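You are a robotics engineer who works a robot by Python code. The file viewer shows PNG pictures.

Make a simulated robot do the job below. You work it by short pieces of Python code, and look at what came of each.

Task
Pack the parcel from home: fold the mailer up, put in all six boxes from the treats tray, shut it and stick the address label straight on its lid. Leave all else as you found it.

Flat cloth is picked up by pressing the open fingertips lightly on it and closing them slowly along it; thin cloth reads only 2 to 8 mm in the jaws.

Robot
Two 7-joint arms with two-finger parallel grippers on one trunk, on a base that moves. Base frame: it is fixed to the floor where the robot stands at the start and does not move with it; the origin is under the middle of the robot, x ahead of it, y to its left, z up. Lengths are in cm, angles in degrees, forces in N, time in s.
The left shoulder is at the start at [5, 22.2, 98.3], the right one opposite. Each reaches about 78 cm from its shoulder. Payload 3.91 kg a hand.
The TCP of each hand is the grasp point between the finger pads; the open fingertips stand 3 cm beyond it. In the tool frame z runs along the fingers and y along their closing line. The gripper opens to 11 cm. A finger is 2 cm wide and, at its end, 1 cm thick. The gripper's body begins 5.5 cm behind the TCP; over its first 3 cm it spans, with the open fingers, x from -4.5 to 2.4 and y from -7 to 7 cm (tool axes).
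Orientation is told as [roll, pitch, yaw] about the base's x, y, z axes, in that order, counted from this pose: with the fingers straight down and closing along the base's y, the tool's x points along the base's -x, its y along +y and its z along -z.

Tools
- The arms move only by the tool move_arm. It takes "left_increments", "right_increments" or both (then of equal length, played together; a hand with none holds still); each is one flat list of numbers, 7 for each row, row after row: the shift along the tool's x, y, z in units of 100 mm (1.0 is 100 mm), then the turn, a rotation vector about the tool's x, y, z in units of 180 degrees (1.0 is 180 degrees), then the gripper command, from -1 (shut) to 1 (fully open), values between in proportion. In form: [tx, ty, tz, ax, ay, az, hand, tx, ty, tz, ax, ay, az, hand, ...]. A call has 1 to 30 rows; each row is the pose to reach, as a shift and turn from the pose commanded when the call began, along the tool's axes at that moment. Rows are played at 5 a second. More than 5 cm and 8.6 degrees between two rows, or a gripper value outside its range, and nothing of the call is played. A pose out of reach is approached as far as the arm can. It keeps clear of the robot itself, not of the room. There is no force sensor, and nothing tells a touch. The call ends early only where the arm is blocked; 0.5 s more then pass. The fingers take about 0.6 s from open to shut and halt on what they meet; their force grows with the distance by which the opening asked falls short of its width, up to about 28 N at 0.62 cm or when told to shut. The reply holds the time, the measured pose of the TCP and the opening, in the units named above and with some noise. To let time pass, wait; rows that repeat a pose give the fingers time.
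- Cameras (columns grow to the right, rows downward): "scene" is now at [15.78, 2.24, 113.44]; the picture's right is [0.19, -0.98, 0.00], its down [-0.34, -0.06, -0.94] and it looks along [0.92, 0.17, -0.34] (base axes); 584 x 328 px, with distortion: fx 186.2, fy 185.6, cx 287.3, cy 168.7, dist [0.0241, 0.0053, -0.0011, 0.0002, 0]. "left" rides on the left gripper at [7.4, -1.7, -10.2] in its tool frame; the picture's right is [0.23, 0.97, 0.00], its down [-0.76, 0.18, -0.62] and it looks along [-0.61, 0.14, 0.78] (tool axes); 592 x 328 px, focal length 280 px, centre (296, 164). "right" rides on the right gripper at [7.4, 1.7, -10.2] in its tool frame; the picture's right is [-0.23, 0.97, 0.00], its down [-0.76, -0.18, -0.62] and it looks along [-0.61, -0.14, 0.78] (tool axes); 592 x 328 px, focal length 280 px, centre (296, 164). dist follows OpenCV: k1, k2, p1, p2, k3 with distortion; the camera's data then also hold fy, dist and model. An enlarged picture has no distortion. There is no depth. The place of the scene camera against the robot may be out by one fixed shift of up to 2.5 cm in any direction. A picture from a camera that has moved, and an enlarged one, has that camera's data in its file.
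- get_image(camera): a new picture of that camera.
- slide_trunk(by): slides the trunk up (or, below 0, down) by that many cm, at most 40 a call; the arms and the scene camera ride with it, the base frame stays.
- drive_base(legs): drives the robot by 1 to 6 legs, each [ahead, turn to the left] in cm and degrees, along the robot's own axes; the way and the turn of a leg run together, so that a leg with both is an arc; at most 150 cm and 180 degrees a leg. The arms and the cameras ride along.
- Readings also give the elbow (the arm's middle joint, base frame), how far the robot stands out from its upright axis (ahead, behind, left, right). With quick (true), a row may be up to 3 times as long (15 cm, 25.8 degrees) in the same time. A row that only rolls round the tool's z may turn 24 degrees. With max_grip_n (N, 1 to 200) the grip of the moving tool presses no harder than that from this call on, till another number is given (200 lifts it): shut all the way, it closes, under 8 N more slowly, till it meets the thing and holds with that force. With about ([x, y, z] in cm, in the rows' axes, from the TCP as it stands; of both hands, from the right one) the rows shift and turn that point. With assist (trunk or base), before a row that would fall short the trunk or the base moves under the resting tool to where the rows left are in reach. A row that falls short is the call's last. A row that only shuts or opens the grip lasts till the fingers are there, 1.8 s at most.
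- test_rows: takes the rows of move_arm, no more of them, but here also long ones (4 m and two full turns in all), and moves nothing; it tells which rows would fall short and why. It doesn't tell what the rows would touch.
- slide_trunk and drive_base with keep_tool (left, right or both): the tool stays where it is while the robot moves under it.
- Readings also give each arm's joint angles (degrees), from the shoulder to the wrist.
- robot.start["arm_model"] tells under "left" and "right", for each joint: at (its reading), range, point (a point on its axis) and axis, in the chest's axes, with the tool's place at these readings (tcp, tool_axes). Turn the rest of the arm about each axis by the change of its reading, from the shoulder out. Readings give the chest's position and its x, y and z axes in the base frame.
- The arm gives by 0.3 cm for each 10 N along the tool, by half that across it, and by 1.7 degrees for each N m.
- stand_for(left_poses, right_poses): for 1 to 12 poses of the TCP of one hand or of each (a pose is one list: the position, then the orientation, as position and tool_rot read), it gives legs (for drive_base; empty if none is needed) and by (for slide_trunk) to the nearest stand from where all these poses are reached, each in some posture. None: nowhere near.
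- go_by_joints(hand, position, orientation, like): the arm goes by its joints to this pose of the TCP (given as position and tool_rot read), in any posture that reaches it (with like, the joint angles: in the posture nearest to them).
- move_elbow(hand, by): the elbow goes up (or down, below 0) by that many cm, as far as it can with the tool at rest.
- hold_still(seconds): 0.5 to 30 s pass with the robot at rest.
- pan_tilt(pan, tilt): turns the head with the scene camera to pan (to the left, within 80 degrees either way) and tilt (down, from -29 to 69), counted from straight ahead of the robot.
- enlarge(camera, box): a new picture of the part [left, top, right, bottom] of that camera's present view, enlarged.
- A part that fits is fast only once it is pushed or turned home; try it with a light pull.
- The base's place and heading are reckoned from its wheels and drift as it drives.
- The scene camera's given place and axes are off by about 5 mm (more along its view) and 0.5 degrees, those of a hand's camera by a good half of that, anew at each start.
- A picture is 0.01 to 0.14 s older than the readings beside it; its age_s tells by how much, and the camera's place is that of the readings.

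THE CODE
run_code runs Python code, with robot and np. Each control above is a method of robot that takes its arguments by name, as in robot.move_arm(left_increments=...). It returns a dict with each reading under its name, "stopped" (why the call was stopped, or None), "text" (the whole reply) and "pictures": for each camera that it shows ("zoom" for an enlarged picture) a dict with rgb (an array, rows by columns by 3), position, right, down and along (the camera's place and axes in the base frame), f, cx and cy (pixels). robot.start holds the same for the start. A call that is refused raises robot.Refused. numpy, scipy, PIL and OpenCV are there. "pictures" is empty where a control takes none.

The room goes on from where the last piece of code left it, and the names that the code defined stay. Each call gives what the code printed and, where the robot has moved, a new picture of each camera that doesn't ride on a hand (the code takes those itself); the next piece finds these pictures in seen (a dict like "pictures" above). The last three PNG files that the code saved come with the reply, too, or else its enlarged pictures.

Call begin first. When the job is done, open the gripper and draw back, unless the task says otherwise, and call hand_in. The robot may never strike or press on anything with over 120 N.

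Request:
begin()

```text
The code runs in /workdir/runs/start0.
clock: 0.0
left_position: [33.71, 22.22, 107.43]
left_tool_rot: [0.0, 0.0, 0.0]
left_opening: 11.0
left_joint angles: [-12.5, 140.5, 44.2, 101.6, 143.1, -96.9, 41.3]
left_elbow: [11.33, 40.11, 121.34]
right_position: [27.64, -3.8, 113.94]
right_tool_rot: [0.1, 0.0, -0.1]
right_opening: 11.0
right_joint angles: [135.7, 17.0, -74.9, 86.5, 136.8, -115.2, 86.8]
right_elbow: [24.73, -29.11, 119.28]
trunk travel left (down, up): [-22.5, 25.7]
robot x, y, heading: [0.17, -0.44, 0.2]
stands out: [38.5, 29.3, 47.5, 35.6]
chest position: [0.04, -0.03, 98.3]
chest axes: [[1.0, 0.0, 0.0], [0.0, 1.0, 0.0], [0.0, 0.0, 1.0]]
head pan, tilt: [10.7, 20.1]
at 0 s; pictures: scene
```

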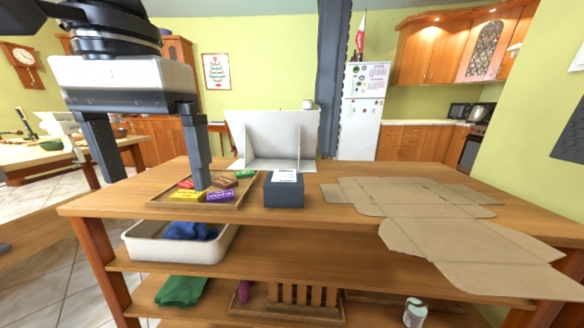

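```python
import json
s=robot.start
print(s.keys())
for k,v in s.items():
    if k not in('pictures','text'): print(k,v)
print(s['text'])
p=s['pictures']['scene']
print({k:v for k,v in p.items() if k!='rgb'})
robot.enlarge(camera='scene',box=[300,150,584,328])
robot.enlarge(camera='scene',box=[130,150,330,230])
robot.enlarge(camera='scene',box=[200,90,350,200])
```

```text
dict_keys(['stopped', 'text', 'clock', 'left_position', 'left_tool_rot', 'left_opening', 'left_joint angles', 'left_elbow', 'right_position', 'right_tool_rot', 'right_opening', 'right_joint angles', 'right_elbow', 'trunk travel left (down, up)', 'robot x, y, heading', 'stands out', 'chest position', 'chest axes', 'head pan, tilt', 'pictures', 'arm_model'])
stopped None
clock 0.0
left_position [33.71, 22.22, 107.43]
left_tool_rot [0.0, 0.0, 0.0]
left_opening 11.0
left_joint angles [-12.5, 140.5, 44.2, 101.6, 143.1, -96.9, 41.3]
left_elbow [11.33, 40.11, 121.34]
right_position [27.64, -3.8, 113.94]
right_tool_rot [0.1, 0.0, -0.1]
right_opening 11.0
right_joint angles [135.7, 17.0, -74.9, 86.5, 136.8, -115.2, 86.8]
right_elbow [24.73, -29.11, 119.28]
trunk travel left (down, up) [-22.5, 25.7]
robot x, y, heading [0.17, -0.44, 0.2]
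stands out [38.5, 29.3, 47.5, 35.6]
chest position [0.04, -0.03, 98.3]
chest axes [[1.0, 0.0, 0.0], [0.0, 1.0, 0.0], [0.0, 0.0, 1.0]]
head pan, tilt [10.7, 20.1]
arm_model {'left': {'at': [-12.48, 140.53, 44.21, 101.61, 143.12, -96.92, 41.31], 'range': [[-66.0, 170.0], [-23.0, 147.0], [-147.0, 147.0], [2.0, 144.0], [-164.0, 164.0], [-115.0, 115.0], [-172.0, 172.0]], 'point': [[5.0, 15.78, 0.0], [5.0, 22.22, 0.0], [6.49, 27.9, 6.73], [11.56, 40.06, 22.99], [19.08, 35.05, 25.69], [33.68, 22.22, 28.05], [33.68, 22.22, 22.55]], 'axis': [[0.0, -1.0, 0.0], [0.9764, 0.0, -0.2161], [-0.1668, -0.6356, -0.7538], [0.5824, 0.5533, -0.5955], [-0.7458, 0.6552, -0.1206], [-0.66, -0.7513, -0.0003], [-0.0003, -0.0001, 1.0]], 'slides': [False, False, False, False, False, False, False], 'tcp': [33.69, 22.22, 9.05], 'tool_axes': [[-1.0, -0.0002, -0.0003], [-0.0002, 1.0, 0.0001], [0.0003, 0.0001, -1.0]]}, 'right': {'at': [135.72, 16.97, -74.87, 86.5, 136.81, -115.16, 86.79], 'range': [[-66.0, 170.0], [-23.0, 147.0], [-147.0, 147.0], [2.0, 144.0], [-164.0, 164.0], [-115.0, 115.0], [-172.0, 172.0]], 'point': [[5.0, -15.78, 0.0], [5.0, -22.22, 0.0], [10.96, -24.83, 6.11], [24.89, -29.07, 21.15], [26.69, -21.43, 26.38], [27.68, -3.73, 34.71], [27.68, -3.74, 29.21]], 'axis': [[0.0, -1.0, 0.0], [0.7159, 0.0, -0.6982], [0.6678, -0.2919, 0.6847], [-0.7443, -0.2497, 0.6194], [0.0507, 0.9037, 0.4251], [0.9984, -0.056, 0.0], [0.0, -0.0001, -1.0]], 'slides': [False, False, False, False, False, False, False], 'tcp': [27.68, -3.74, 15.71], 'tool_axes': [[-1.0, 0.0, 0.0], [0.0, 1.0, -0.0001], [0.0, -0.0001, -1.0]]}}
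clock: 0.0
left_position: [33.71, 22.22, 107.43]
left_tool_rot: [0.0, 0.0, 0.0]
left_opening: 11.0
left_joint angles: [-12.5, 140.5, 44.2, 101.6, 143.1, -96.9, 41.3]
left_elbow: [11.33, 40.11, 121.34]
right_position: [27.64, -3.8, 113.94]
right_tool_rot: [0.1, 0.0, -0.1]
right_opening: 11.0
right_joint angles: [135.7, 17.0, -74.9, 86.5, 136.8, -115.2, 86.8]
right_elbow: [24.73, -29.11, 119.28]
trunk travel left (down, up): [-22.5, 25.7]
robot x, y, heading: [0.17, -0.44, 0.2]
stands out: [38.5, 29.3, 47.5, 35.6]
chest position: [0.04, -0.03, 98.3]
chest axes: [[1.0, 0.0, 0.0], [0.0, 1.0, 0.0], [0.0, 0.0, 1.0]]
head pan, tilt: [10.7, 20.1]
{'position': array([ 15.78,   2.24, 113.44]), 'right': array([ 0.1863, -0.9825,  0.    ]), 'down': array([-0.337 , -0.0639, -0.9393]), 'along': array([ 0.9229,  0.175 , -0.343 ]), 'f': 186.2, 'cx': 287.3, 'cy': 168.7, 'fy': 185.6, 'dist': array([ 0.0241,  0.0053, -0.0011,  0.0002,  0.    ]), 'model': 'radial', 'age_s': 0.046}
at 0 s; pictures: 002_zoom.png, 003_zoom.png, 004_zoom.png
```

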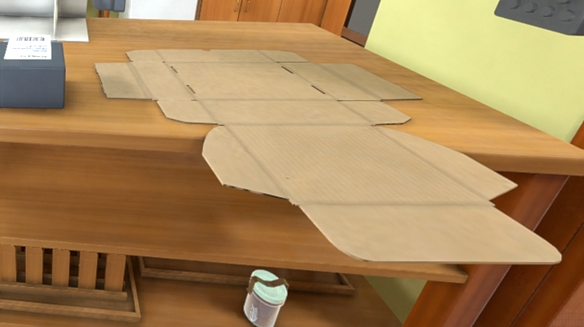

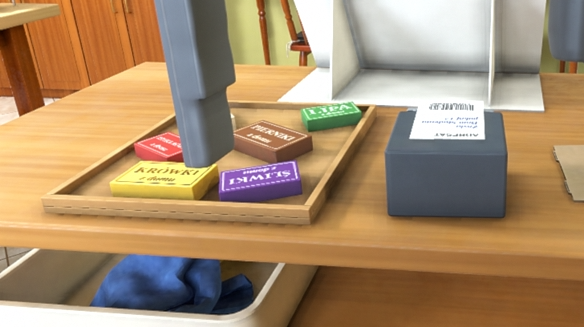

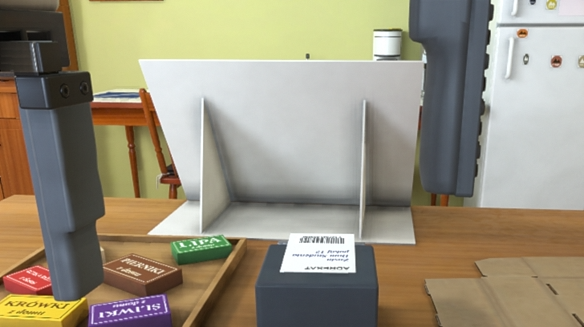

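```python
import numpy as np, cv2
from PIL import Image
from scipy.spatial.transform import Rotation as Ro, Slerp
R0=np.diag([-1.,1,-1])
def rot2R(r): return Ro.from_euler('xyz',r,degrees=True).as_matrix()@R0
def R2rot(R): return Ro.from_matrix(R@R0.T).as_euler('xyz',degrees=True)
ST={'last':robot.start}
def upd(r):
    if 'left_position' in r: ST['last']=r
    return r
def pose(h):
    r=ST['last']; return np.array(r[h+'_position'],float), rot2R(r[h+'_tool_rot'])
def save(p,name,scale=1):
    im=Image.fromarray(p['rgb'] if isinstance(p,dict) else p)
    if scale!=1: im=im.resize((int(im.width*scale),int(im.height*scale)),Image.LANCZOS)
    im.save(name)
PIC={}
def snap(cam,name=None,scale=2):
    r=robot.get_image(camera=cam); upd(r); p=r['pictures'][cam]
    if name: PIC[name]=p; save(p,name+'.png',scale)
    return p
def zoom(cam,box,name=None,scale=1):
    r=robot.enlarge(camera=cam,box=box); p=r['pictures']['zoom']
    if name: PIC[name]=p; save(p,name+'.png',scale)
    return p
def ray(p,u,v):
    fy=p.get('fy',p['f'])
    if p.get('dist') is not None and np.any(p['dist']):
        K=np.array([[p['f'],0,p['cx']],[0,fy,p['cy']],[0,0,1.]])
        x,y=cv2.undistortPoints(np.array([[[u,v]]],float),K,np.array(p['dist'],float))[0,0]
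    else: x,y=(u-p['cx'])/p['f'],(v-p['cy'])/fy
    d=x*np.array(p['right'])+y*np.array(p['down'])+np.array(p['along'])
    return np.array(p['position'],float),d/np.linalg.norm(d)
def onz(p,u,v,z):
    o,d=ray(p,u,v); return o+d*(z-o[2])/d[2]
def proj(p,X):
    X=np.atleast_2d(np.array(X,float))-p['position']
    c=np.stack([X@p['right'],X@p['down'],X@p['along']],1)
    fy=p.get('fy',p['f'])
    K=np.array([[p['f'],0,p['cx']],[0,fy,p['cy']],[0,0,1.]])
    d=np.array(p['dist'],float) if p.get('dist') is not None else np.zeros(5)
    return cv2.projectPoints(c,np.zeros(3),np.zeros(3),K,d)[0][:,0]
def tri(*obs):
    A=np.zeros((3,3));b=np.zeros(3);rs=[]
    for p,u,v in obs:
        o,d=ray(p,u,v);M=np.eye(3)-np.outer(d,d);A+=M;b+=M@o;rs.append((o,M))
    X=np.linalg.solve(A,b)
    return X,[round(float(np.linalg.norm(M@(X-o))),2) for o,M in rs]
np.set_printoptions(precision=2,suppress=True)
pl=snap('left','l0'); pr=snap('right','r0')
print({k:v for k,v in pr.items() if k!='rgb'})
```

```text
{'position': array([ 20.3 ,  -1.97, 124.33]), 'right': array([ 0.23,  0.97, -0.  ]), 'down': array([ 0.76, -0.18,  0.62]), 'along': array([ 0.61, -0.14, -0.78]), 'f': 280.2, 'cx': 296.0, 'cy': 164.0, 'age_s': 0.043}
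at 0 s; pictures: l0.png, r0.png
```

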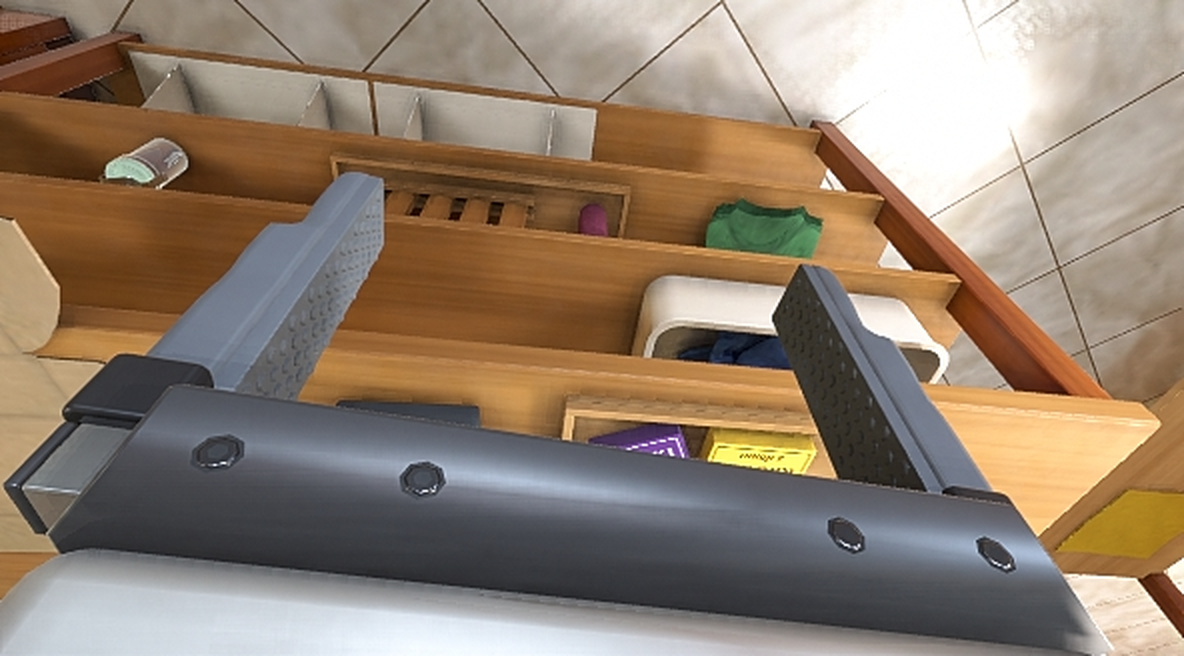

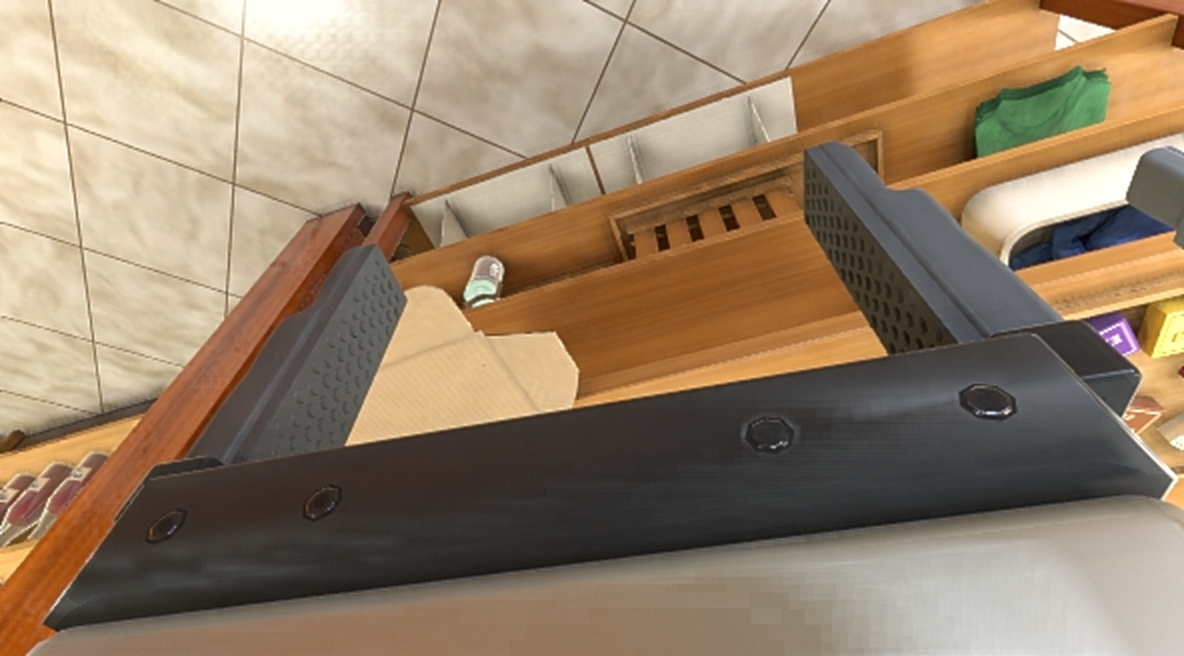

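```python
PIC['s0']=robot.start['pictures']['scene']
r=upd(robot.slide_trunk(by=25)); print(r['text'])
r=upd(robot.pan_tilt(pan=-15,tilt=45))
p=snap('scene','s1')
print({k:v for k,v in p.items() if k!='rgb'})
```

```text
clock: 3.3
left_position: [33.65, 22.18, 132.2]
left_tool_rot: [0.0, 0.0, 0.0]
left_opening: 11.0
left_joint angles: [-12.5, 140.5, 44.2, 101.7, 143.1, -96.8, 41.4]
left_elbow: [11.77, 39.92, 145.89]
right_position: [27.7, -3.79, 138.84]
right_tool_rot: [0.1, -0.1, -0.1]
right_opening: 11.0
right_joint angles: [135.6, 17.0, -74.7, 86.7, 136.7, -115.2, 87.0]
right_elbow: [25.0, -29.11, 144.61]
trunk travel left (down, up): [-47.5, 0.7]
robot x, y, heading: [0.17, -0.44, 0.2]
stands out: [38.4, 29.3, 47.5, 35.6]
chest position: [-0.16, 0.04, 123.16]
chest axes: [[1.0, 0.0, 0.0002], [0.0, 1.0, 0.0], [-0.0002, 0.0, 1.0]]
head pan, tilt: [10.7, 20.0]
{'position': array([ 15.78,   2.24, 138.23]), 'right': array([ 0.19, -0.98,  0.  ]), 'down': array([-0.34, -0.06, -0.94]), 'along': array([ 0.92,  0.17, -0.34]), 'f': 186.2, 'cx': 287.3, 'cy': 168.7, 'fy': 185.6, 'dist': array([ 0.02,  0.01, -0.  ,  0.  ,  0.  ]), 'model': 'radial', 'age_s': 0.043}
at 4 s; pictures: scene, s1.png
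```

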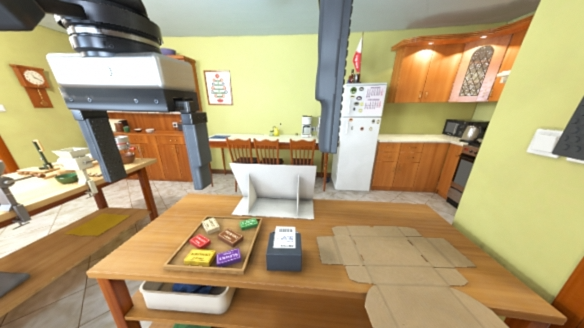

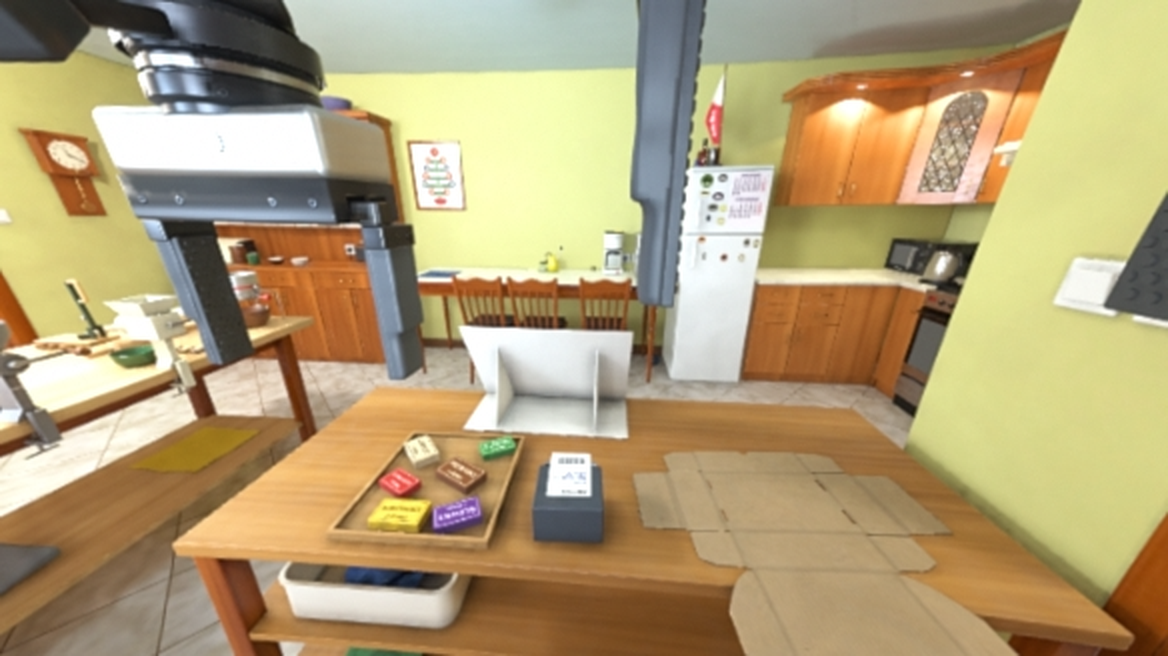

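```python
print(r['text'], r['stopped'])
s0,s1=PIC['s0'],PIC['s1']
print(tri((s0,56,209),(s1,174/2,544/2)))
print(tri((s0,319.5,184),(s1,633/2,474/2)))
print(tri((s0,146,203),(s1,328/2,533/2)))
print(tri((s0,264,208),(s1,533/2,541/2)))
print(tri((s0,504,203.5),(s1,950/2,533/2)))
```

```text
clock: 4.3
left_position: [33.69, 22.22, 132.45]
left_tool_rot: [0.0, 0.0, 0.0]
left_opening: 11.0
left_joint angles: [-12.4, 140.6, 44.3, 101.3, 143.2, -97.2, 41.2]
left_elbow: [11.52, 39.82, 146.24]
right_position: [27.64, -3.83, 139.04]
right_tool_rot: [0.1, 0.0, -0.1]
right_opening: 11.0
right_joint angles: [135.8, 16.8, -74.6, 86.1, 136.8, -115.5, 86.8]
right_elbow: [24.92, -28.76, 144.39]
trunk travel left (down, up): [-47.5, 0.7]
robot x, y, heading: [0.17, -0.44, 0.2]
stands out: [38.5, 29.3, 47.5, 35.6]
chest position: [-0.0, -0.02, 123.21]
chest axes: [[1.0, 0.0, 0.0], [0.0, 1.0, 0.0], [0.0, 0.0, 1.0]]
head pan, tilt: [10.7, 20.1]
cut short: leg 1 None
(array([51.89, 78.26, 82.58]), [0.02, 0.02])
(array([81.56,  2.16, 83.62]), [0.08, 0.08])
(array([56.43, 52.83, 84.45]), [0.04, 0.04])
(array([62.11, 18.23, 83.12]), [0.08, 0.08])
(array([ 77.38, -51.57,  83.89]), [0.05, 0.05])
at 4 s; pictures: none, as the robot has not moved
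```

```python
CMD={h:pose(h) for h in('left','right')}
GR={'left':1.0,'right':1.0}
def sync(h=None):
    for k in ([h] if h else ['left','right']): CMD[k]=pose(k)
def g2c(w): return float(np.clip(w/11*2-1,-1,1))
def interp(h,wps,step=4.0,astep=7.5):
    # wps: list of (pos,R,grip or None[,nrows]); returns list of (pos,R,g)
    p,R=CMD[h]; g=GR[h]; out=[]
    for w in wps:
        p1=p if w[0] is None else np.array(w[0],float); R1=R if w[1] is None else w[1]
        g1=g if len(w)<3 or w[2] is None else w[2]
        rv=Ro.from_matrix(R1@R.T).as_rotvec()
        n=max(1,int(np.ceil(np.linalg.norm(p1-p)/step-1e-6)),int(np.ceil(np.degrees(np.linalg.norm(rv))/astep-1e-6)))
        if len(w)>3: n=max(n,w[3])
        for i in range(1,n+1):
            t=i/n; out.append((p+(p1-p)*t,Ro.from_rotvec(rv*t).as_matrix()@R,g1))
        p,R,g=p1,R1,g1
    return out
def mkrows(h,seq):
    p0,Rr=CMD[h]; rows=[]
    for p,R,g in seq:
        rows+=list(Rr.T@(p-p0)/10)+list(Ro.from_matrix(Rr.T@R).as_rotvec()/np.pi)+[g]
    return [float(x) for x in rows]
def brief(r,hs=('left','right')):
    return ' | '.join(f"{h[0]} {r[h+'_position']} {r[h+'_tool_rot']} o={r[h+'_opening']}" for h in hs)+f" t={r['clock']}"
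def extra(r):
    L=[l for l in r['text'].split('\n') if not any(l.startswith(k) for k in('clock','left_','right_','trunk travel','robot x','stands out','chest ','head pan'))]
    return ' ; '.join(L)
def play(seqs,quiet=False,**kw):
    n=max(len(s) for s in seqs.values())
    seqs={h:list(s)+[s[-1]]*(n-len(s)) for h,s in seqs.items()}
    ok=True
    for i in range(0,n,30):
        a={h+'_increments':mkrows(h,s[i:i+30]) for h,s in seqs.items()}
        r=upd(robot.move_arm(**a,**kw))
        ex=extra(r)
        bad=bool(r['stopped']) or 'short' in ex or 'block' in ex
        for h,s in seqs.items():
            e=s[i:i+30][-1]; CMD[h]=(e[0],e[1]); GR[h]=e[2]
        if bad:
            print('!!',r['stopped'],ex); ok=False
            for h in seqs: sync(h)
            break
        elif ex.strip(): print('..',ex)
    if not quiet or not ok:
        print(brief(r,list(seqs)), 'err',[ (pose(h)[0]-CMD[h][0]).round(2).tolist() for h in seqs])
    return ok
def go(h,*wps,step=4.0,astep=7.5,**kw):
    return play({h:interp(h,wps,step,astep)},**kw)
def go2(wl,wr,step=4.0,astep=7.5,**kw):
    return play({'left':interp('left',wl,step,astep),'right':interp('right',wr,step,astep)},**kw)
def test(h,*wps):
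    seq=interp(h,wps,400,170)
    r=robot.test_rows(**{h+'_increments':mkrows(h,seq)}); return r['text']
def grip(h,w,**kw): return go(h,(None,None,g2c(w)),**kw)
def head(pan,tilt):
    r=upd(robot.pan_tilt(pan=pan,tilt=tilt)); print(r['head pan, tilt'],extra(r))
def joints():
    r=ST['last']
    for h in('left','right'): print(h,r[h+'_joint angles'],r[h+'_elbow'])
    print(r['robot x, y, heading'],r['chest position'],r['stands out'],r['trunk travel left (down, up)'])
D=rot2R([0,0,0])
print(test('right',([33.7,-25,132],D)))
go('right',([33.7,-25,132],D))
joints()
head(-15,45)
```

```text
every row is in reach
.. right joints allow a turn about the tool's z of: [130.0, -220.0]
r [33.89, -24.69, 131.55] [0.1, 0.1, 0.0] o=11.0 t=6.1 err [[0.19, 0.31, -0.45]]
left [-12.5, 140.5, 44.2, 101.8, 143.1, -96.8, 41.4] [11.86, 40.08, 146.49]
right [143.3, 53.3, -103.0, 102.7, 128.5, -112.0, 53.4] [16.76, -44.96, 138.31]
[0.17, -0.44, 0.2] [0.01, 0.04, 123.38] [38.6, 29.3, 47.6, 51.6] [-47.5, 0.7]
[-15.0, 45.0]
at 7 s; pictures: scene
```

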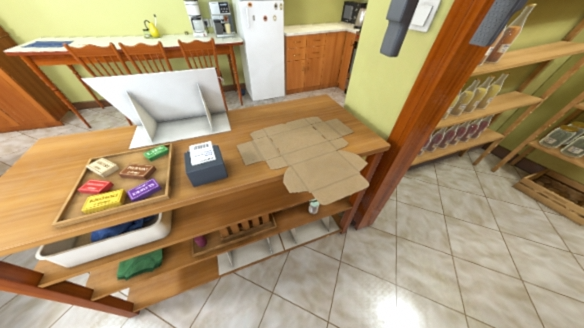

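```python
from PIL import ImageDraw
def ortho(p,z,xr,yr,s=12,name=None,grid=5):
    xs=np.arange(xr[1],xr[0],-1/s); ys=np.arange(yr[1],yr[0],-1/s)
    X,Y=np.meshgrid(xs,ys,indexing='ij')
    P=np.stack([X.ravel(),Y.ravel(),np.full(X.size,z)],1)-p['position']
    c=np.stack([P@p['right'],P@p['down'],P@p['along']],1)
    x=c[:,0]/c[:,2];y=c[:,1]/c[:,2]
    if p.get('dist') is not None:
        k1,k2,p1,p2,k3=p['dist'];r2=x*x+y*y;f=1+k1*r2+k2*r2*r2+k3*r2**3
        x,y=x*f+2*p1*x*y+p2*(r2+2*x*x),y*f+p1*(r2+2*y*y)+2*p2*x*y
    u=(x*p['f']+p['cx']).reshape(X.shape).astype('f4');v=(y*p.get('fy',p['f'])+p['cy']).reshape(X.shape).astype('f4')
    u[(c[:,2]<=0).reshape(X.shape)]=-10
    im=Image.fromarray(cv2.remap(p['rgb'],u,v,cv2.INTER_CUBIC))
    d=ImageDraw.Draw(im,'RGBA')
    if grid:
        for gx in np.arange(np.ceil(xr[0]/grid)*grid,xr[1],grid):
            yy=(xr[1]-gx)*s; d.line([0,yy,im.width,yy],fill=(0,0,255,50)); d.text((2,yy-11),f'{gx:g}',fill=(0,0,200,255))
        for gy in np.arange(np.ceil(yr[0]/grid)*grid,yr[1],grid):
            xx=(yr[1]-gy)*s; d.line([xx,0,xx,im.height],fill=(0,0,255,50)); d.text((xx+2,2),f'{gy:g}',fill=(0,0,200,255))
    if name: im.save(name+'.png')
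    return im
PIC['s2']=seen['scene']
z=zoom('scene',[220,105,400,210],'z2',2)
print({k:v for k,v in z.items() if k!='rgb'})
ortho(z,83.7,(25,105),(-65,10),13,'o2')
```

```text
{'position': array([ 13.8 ,  -2.62, 133.6 ]), 'right': array([-0.26, -0.97,  0.  ]), 'down': array([-0.68,  0.18, -0.71]), 'along': array([ 0.68, -0.18, -0.71]), 'f': 580.6, 'cx': 222.6, 'cy': 198.2, 'age_s': 0.033}
at 7 s; pictures: z2.png, o2.png
```

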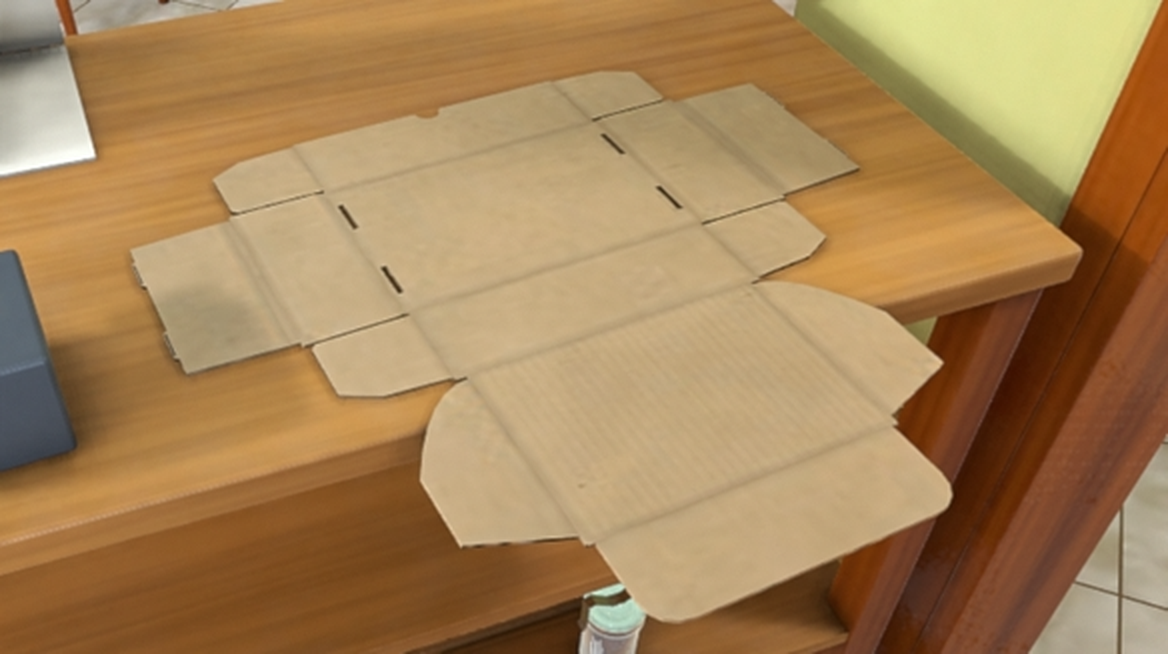

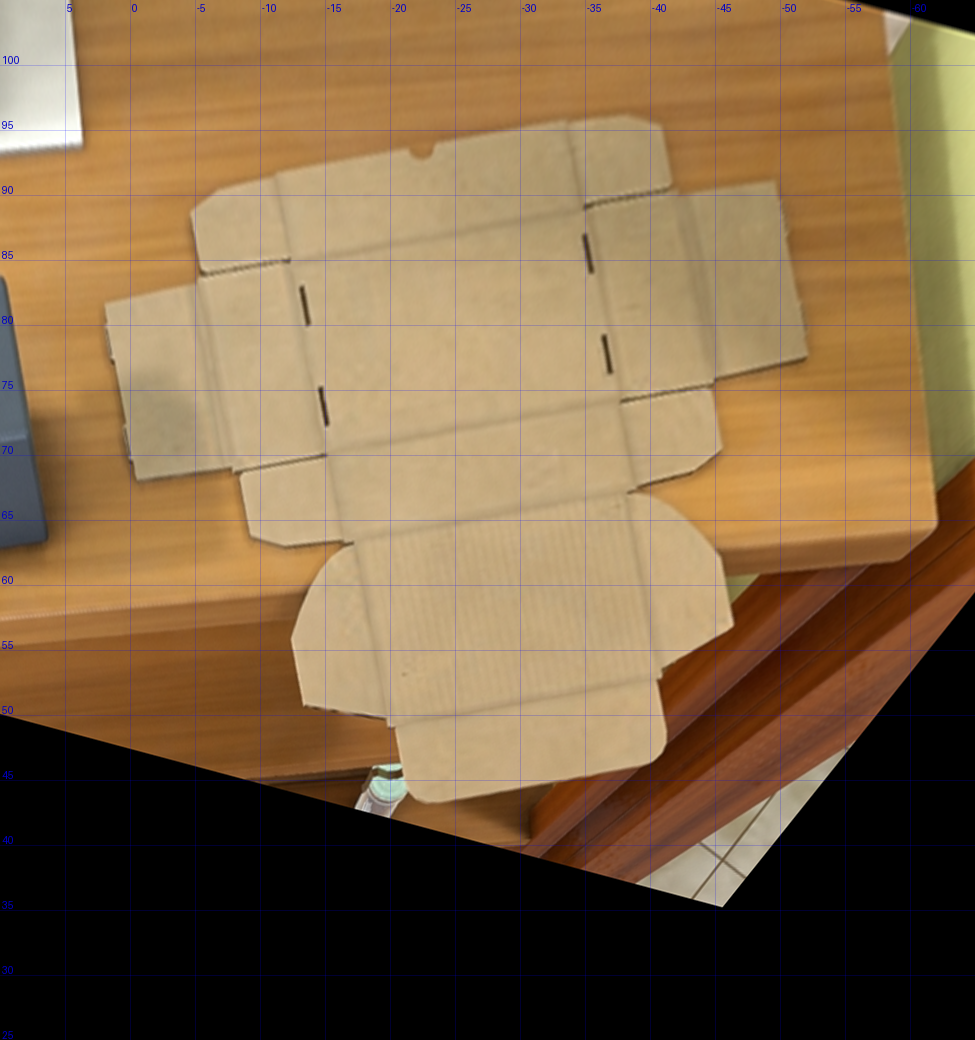

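```python
head(-60,35); p=snap('scene','s3')
head(55,35); p=snap('scene','s4')
head(15,45); z=zoom('scene',[170,70,380,200],'z3',2)
```

```text
[-59.9, 35.1] 
[54.9, 35.0] 
[15.1, 45.0]
at 13 s; pictures: scene, s3.png, s4.png, z3.png
```

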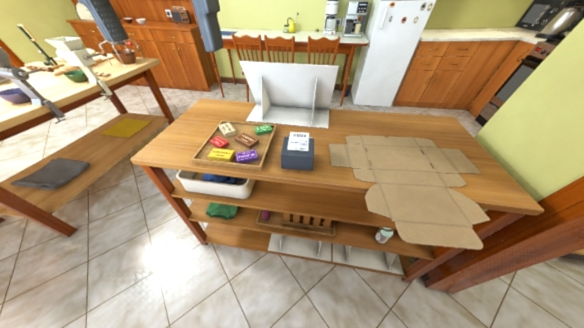

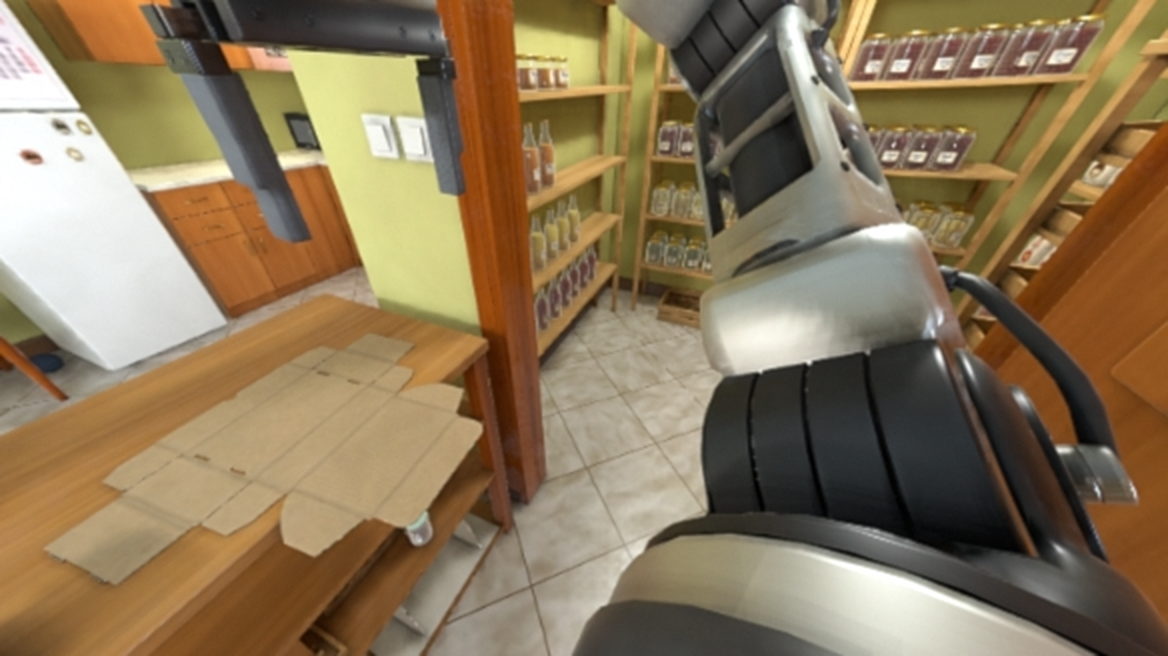

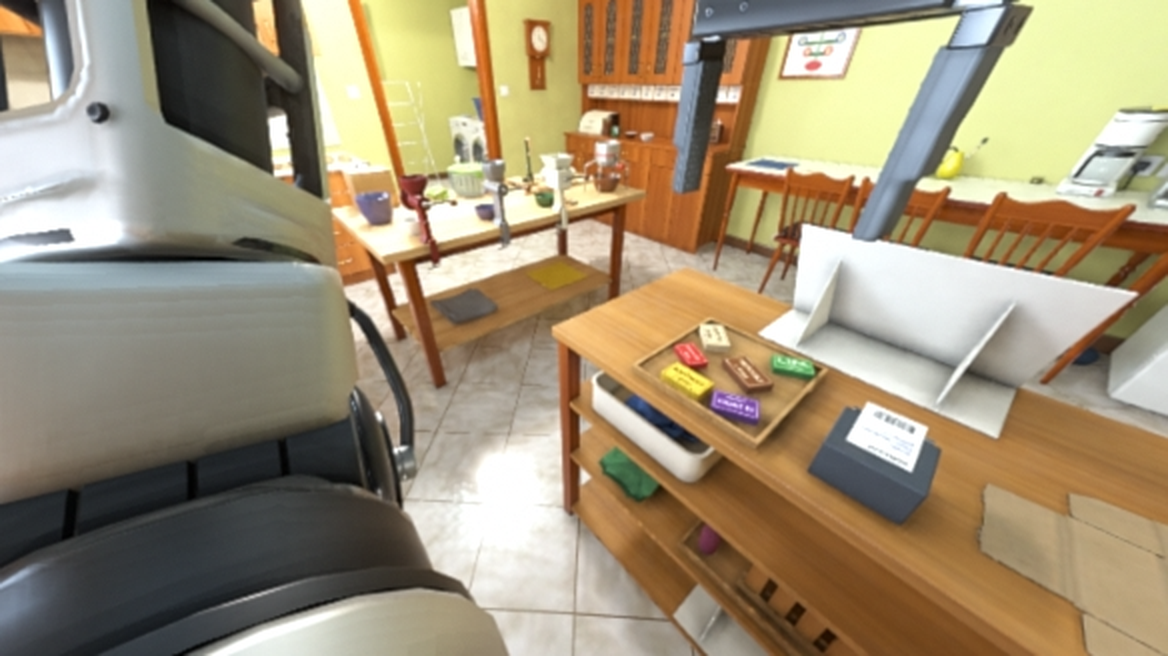

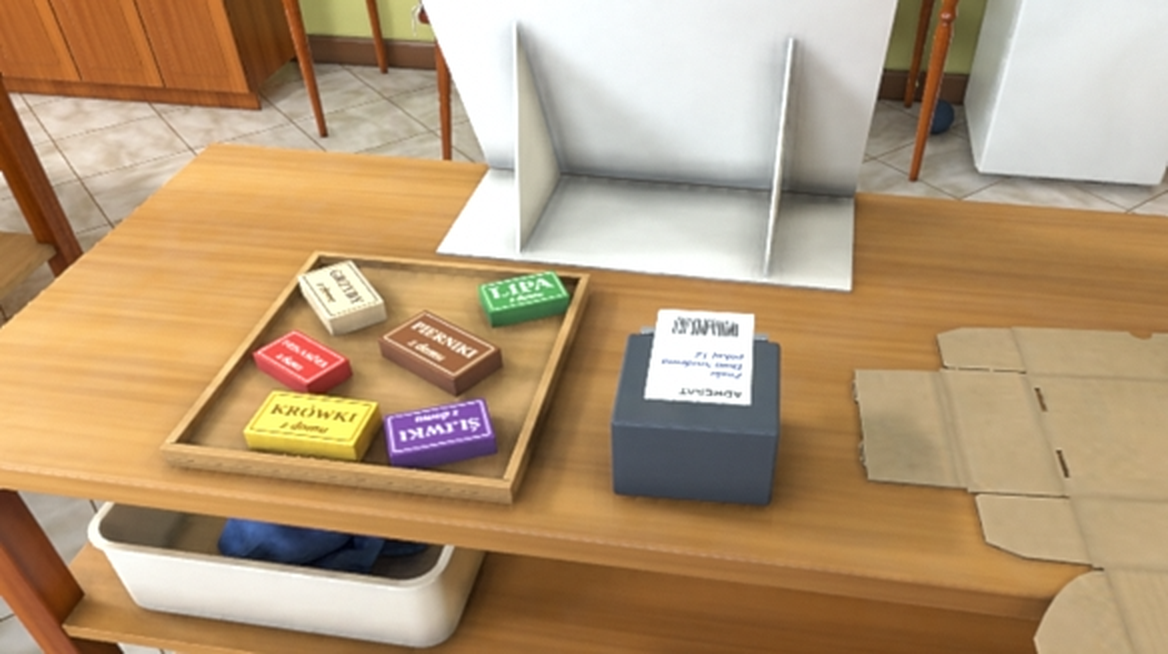

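```python
s3,s4=PIC['s3'],PIC['s4']
for n,(u,v) in dict(frameA=(525,503),frameB=(545,478),leg=(505,530),door2=(950,400)).items(): print(n,onz(s3,u/2,v/2,0))
for n,(u,v) in dict(leg1=(440,386),leg2=(613,297),tleg=(570,515),chair=(760,292),cab=(695,252)).items(): print(n,onz(s4,u/2,v/2,0))
for n,(u,v) in dict(fr1=(665,380),fr2=(738,381),cabR=(870,385),chair=(472,383)).items(): print(n,onz(s1,u/2,v/2,0))
for n,(u,v) in dict(c1=(378,388),c2=(853,408),c3=(1133,640),c4=(174,544)).items(): print(n,onz(s1,u/2,v/2,83.5))
z3=PIC['z3']
ortho(z3,85.5,(50,115),(-5,65),15,'o3')
```

```text
frameA [ 66.88 -70.34   0.  ]
frameB [ 66.27 -83.25   0.  ]
leg [ 66.96 -58.34   0.  ]
door2 [ -82.96 -222.83    0.  ]
leg1 [ 36.77 171.58   0.  ]
leg2 [175.53 194.35   0.  ]
tleg [53.05 72.93  0.  ]
chair [271.73 135.82   0.  ]
cab [294.34 217.26   0.  ]
fr1 [300.83 -19.36   0.  ]
fr2 [310.18 -77.52   0.  ]
cabR [ 322.56 -177.02    0.  ]
chair [266.23 134.16   0.  ]
c1 [106.46  81.52  83.5 ]
c2 [120.78 -56.77  83.5 ]
c3 [ 64.16 -61.7   83.5 ]
c4 [51.31 77.   83.5 ]
at 13 s; pictures: o3.png
```

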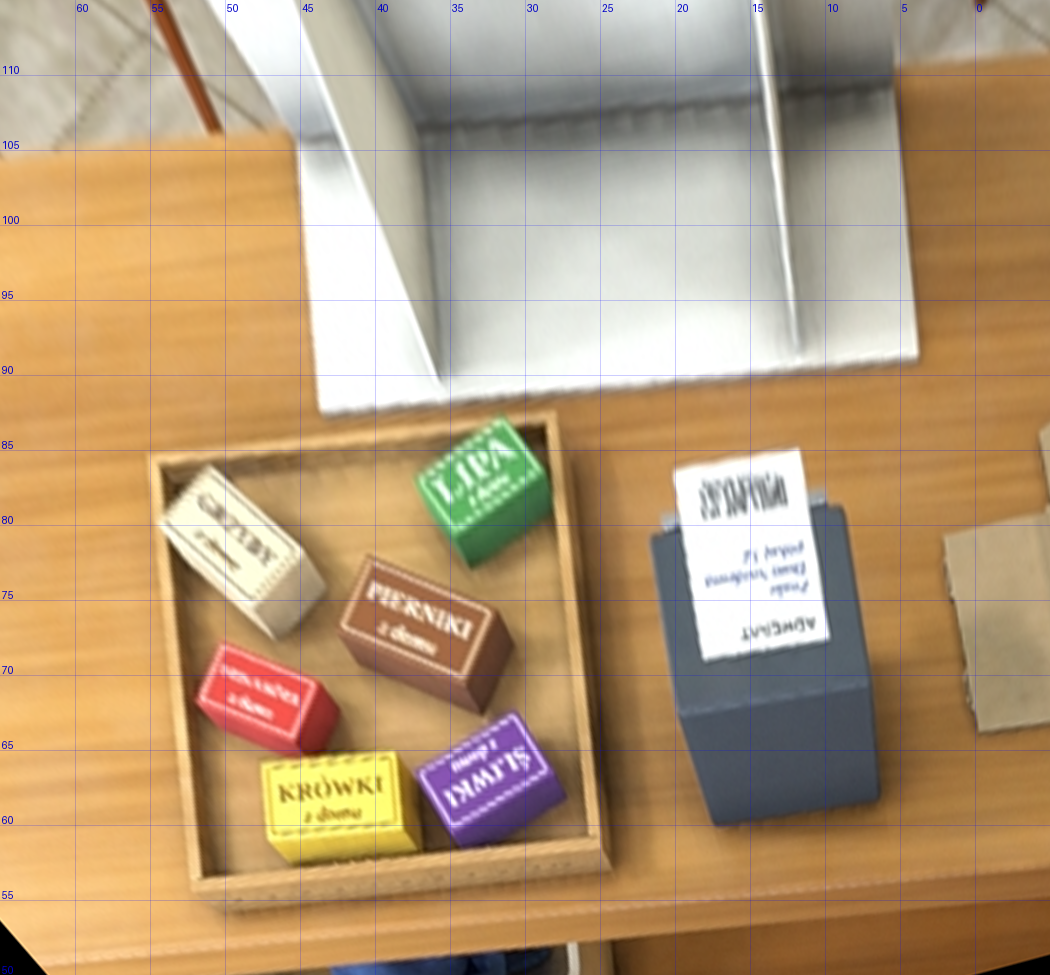

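```python
r=upd(robot.drive_base(legs=[[0,-65],[25,0],[0,70.5]])); print(r['text']); sync()
head(0,60)
p=snap('scene','s5')
z=zoom('scene',[170,40,420,200],'z5',2)
ortho(z,83.7,(35,105),(-65,10),13,'o5')
```

```text
clock: 19.5
left_position: [38.68, -11.67, 132.3]
left_tool_rot: [-0.1, -0.1, -50.1]
left_opening: 11.0
left_joint angles: [-12.5, 140.5, 44.2, 101.7, 143.1, -96.8, 41.3]
left_elbow: [38.28, 17.15, 146.05]
right_position: [2.68, -41.81, 131.64]
right_tool_rot: [0.0, -0.1, -50.0]
right_opening: 11.0
right_joint angles: [143.3, 53.3, -102.9, 102.7, 128.4, -112.1, 53.4]
right_elbow: [-23.67, -41.62, 138.78]
trunk travel left (down, up): [-47.6, 0.7]
robot x, y, heading: [-0.38, -0.41, -50.0]
stands out: [38.6, 29.3, 47.6, 51.6]
chest position: [-0.0, 0.01, 123.38]
chest axes: [[0.6413, -0.7673, 0.0], [0.7673, 0.6413, 0.0], [0.0, 0.0, 1.0]]
head pan, tilt: [15.1, 45.0]
stopped in leg 1: the robot was blocked (the scanner: something stands in an arm's way); the commanded pose is now the measured one
[0.0, 60.0]
at 21 s; pictures: scene, s5.png, z5.png, o5.png
```

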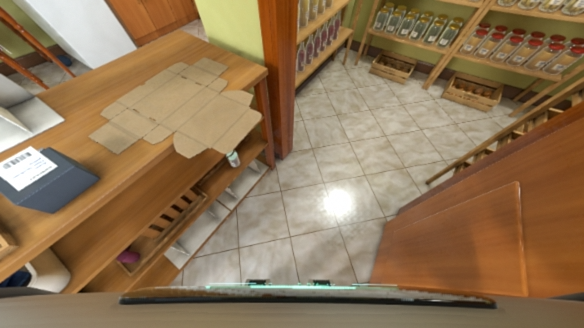

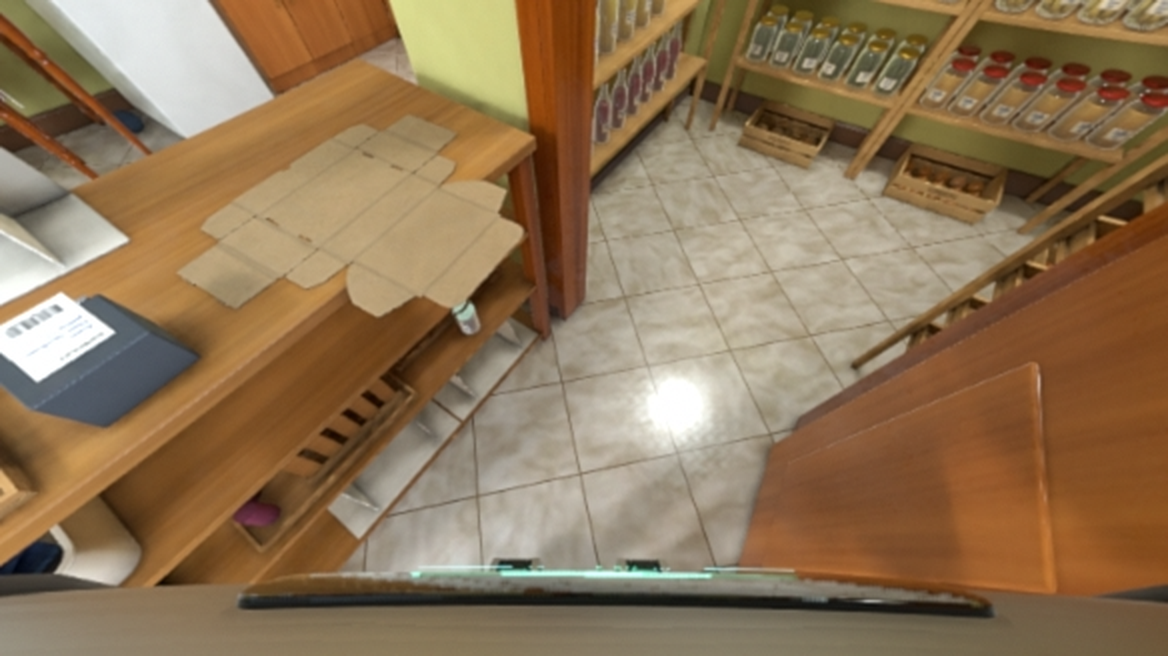

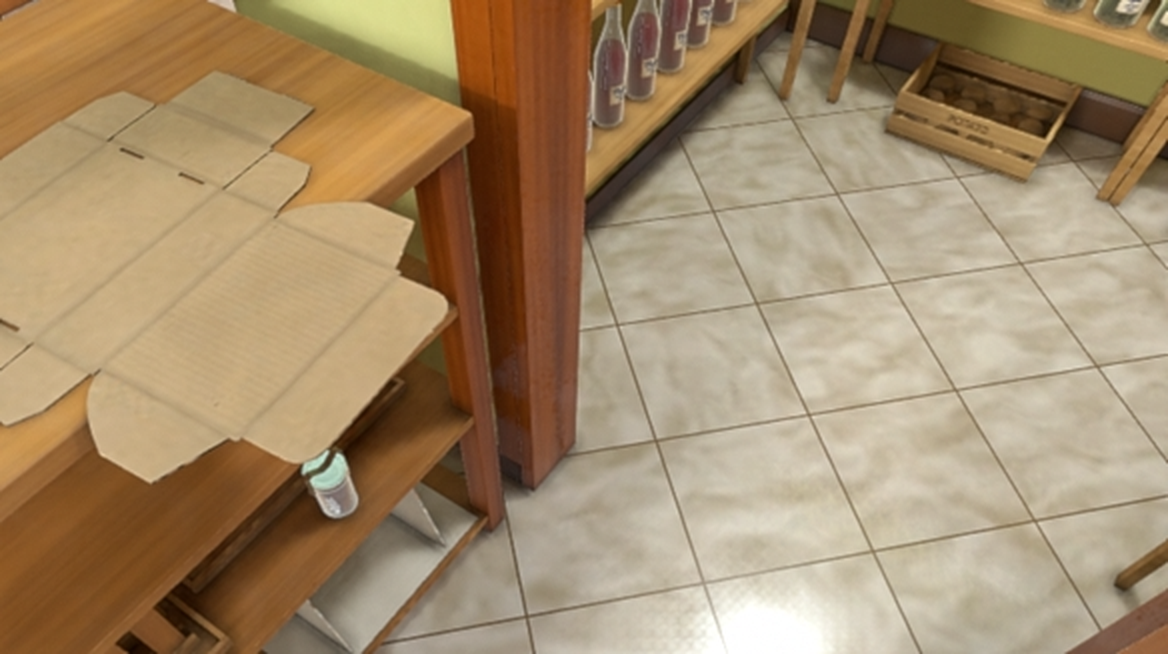

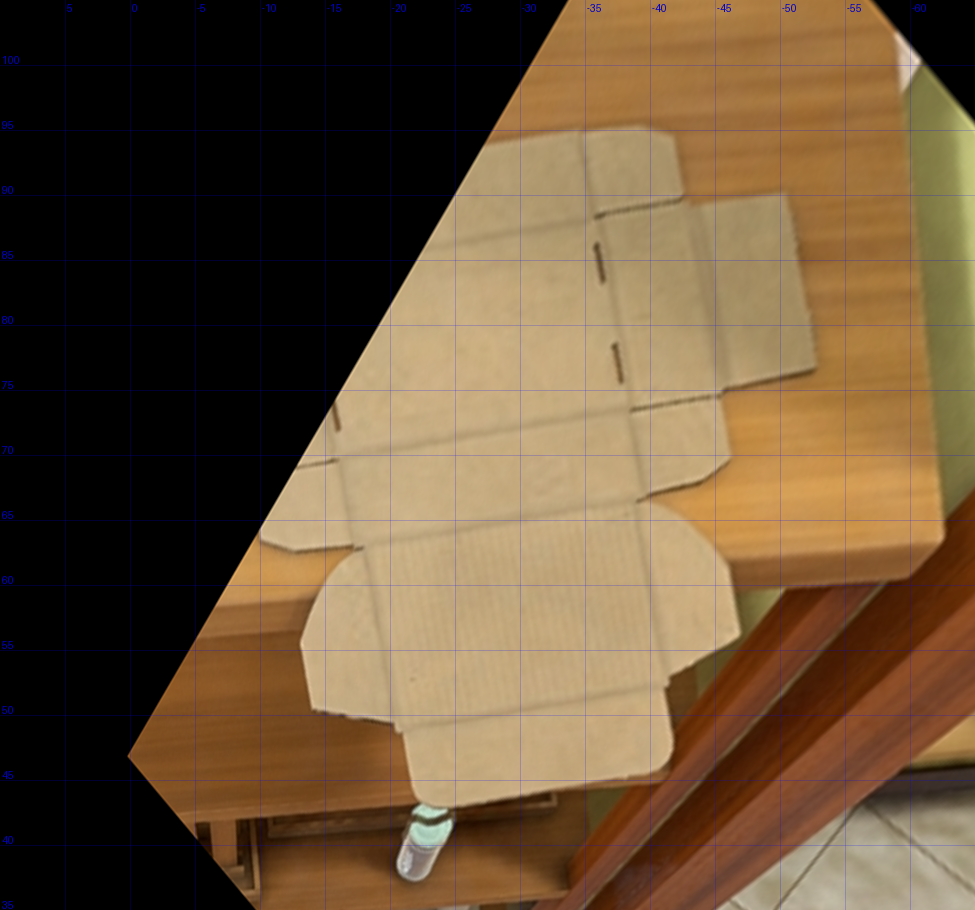

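```python
s5=PIC['s5']
for n,(u,v) in dict(a=(772,445),b=(738,572),c=(797,425),d=(563,318),e=(546,338)).items(): print(n,onz(s5,u/2,v/2,0))
head(-55,50); p=snap('scene','s6')
ortho(s5,0,(-80,90),(-130,40),5,'o6',10)
```

```text
a [-23.66 -78.06   0.  ]
b [-32.04 -36.75   0.  ]
c [-27.26 -90.32   0.  ]
d [ 66.15 -71.46   0.  ]
e [ 65.11 -59.68   0.  ]
[-55.0, 49.9]
at 22 s; pictures: scene, s6.png, o6.png
```

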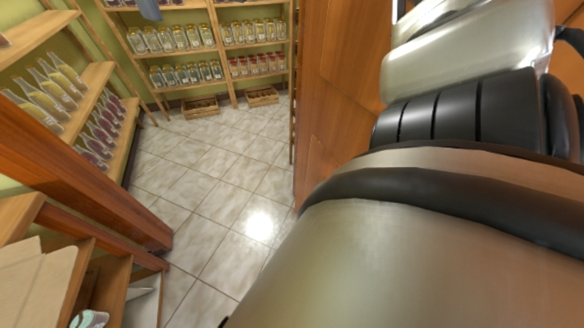

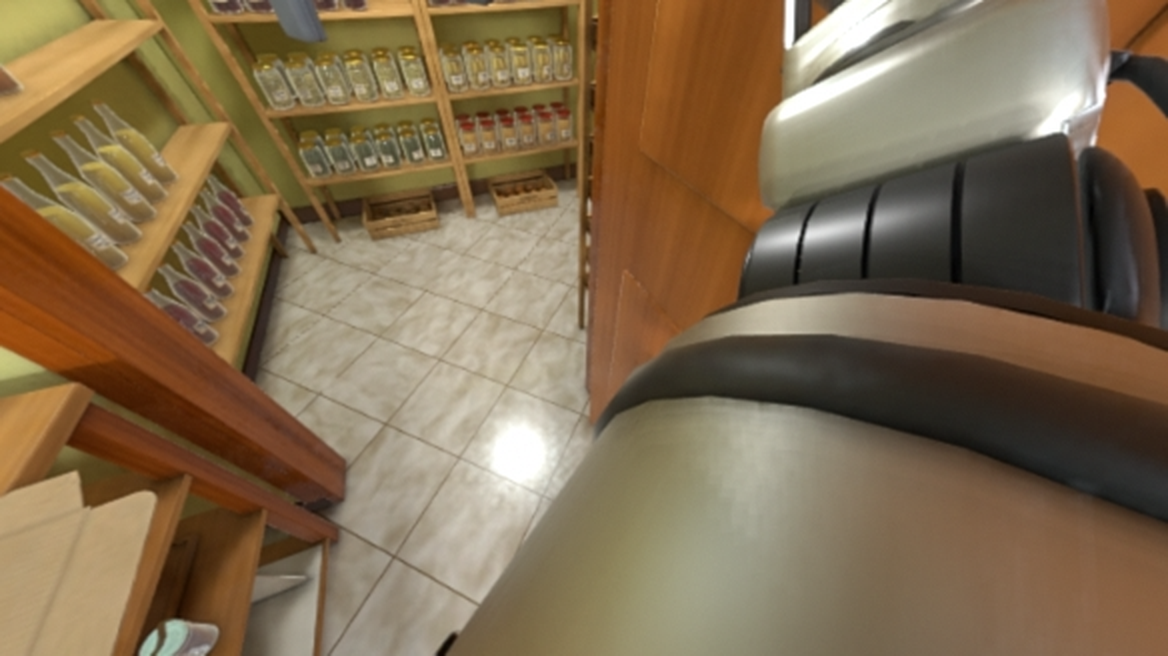

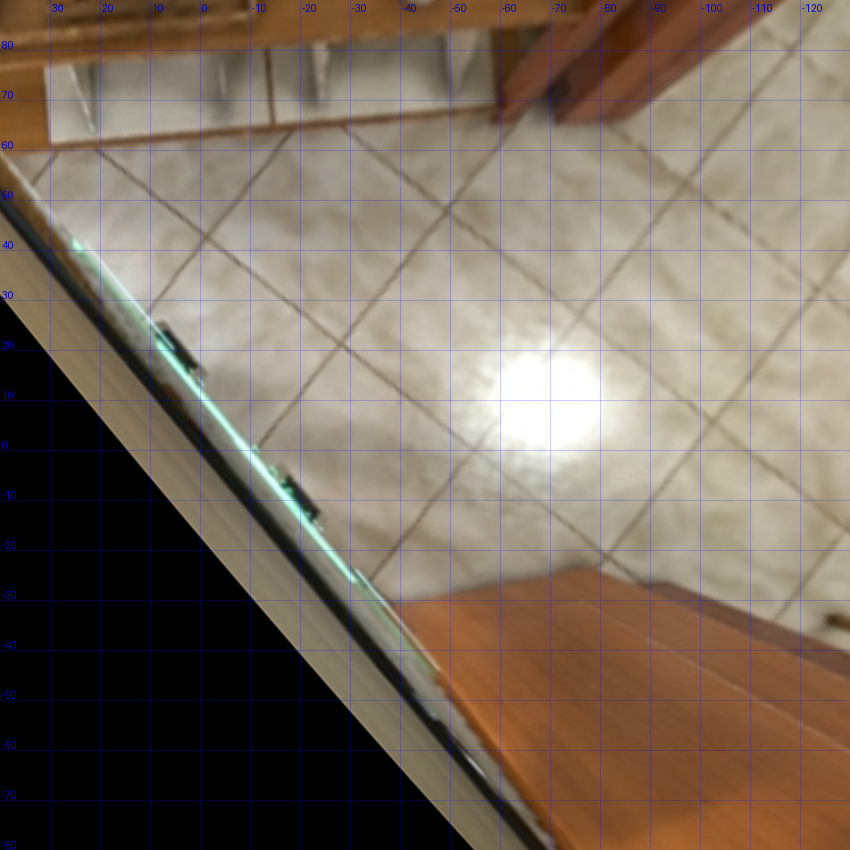

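```python
head(0,55)
r=upd(robot.drive_base(legs=[[22,0],[0,55.5]])); print(r['text']); sync()
p=snap('scene','s5')
z=zoom('scene',[200,70,450,230],'z5',2)
ortho(z,83.7,(35,105),(-65,10),13,'o5')
```

```text
[0.1, 55.0] 
clock: 28.2
left_position: [45.12, 9.16, 132.3]
left_tool_rot: [0.1, 0.0, 6.9]
left_opening: 11.0
left_joint angles: [-12.5, 140.5, 44.2, 101.7, 143.0, -96.8, 41.3]
left_elbow: [21.04, 24.4, 146.38]
right_position: [50.64, -37.6, 131.49]
right_tool_rot: [0.0, -0.1, 6.8]
right_opening: 11.0
right_joint angles: [143.2, 53.3, -102.8, 102.7, 128.4, -112.1, 53.5]
right_elbow: [36.48, -59.75, 138.63]
trunk travel left (down, up): [-47.6, 0.7]
robot x, y, heading: [14.11, -16.92, 6.6]
stands out: [38.6, 29.3, 47.5, 51.7]
chest position: [14.23, -16.9, 123.24]
chest axes: [[0.9929, 0.1192, 0.0], [-0.1192, 0.9929, 0.0003], [0.0, -0.0003, 1.0]]
head pan, tilt: [0.1, 55.0]
at 28 s; pictures: scene, s5.png, z5.png, o5.png
```

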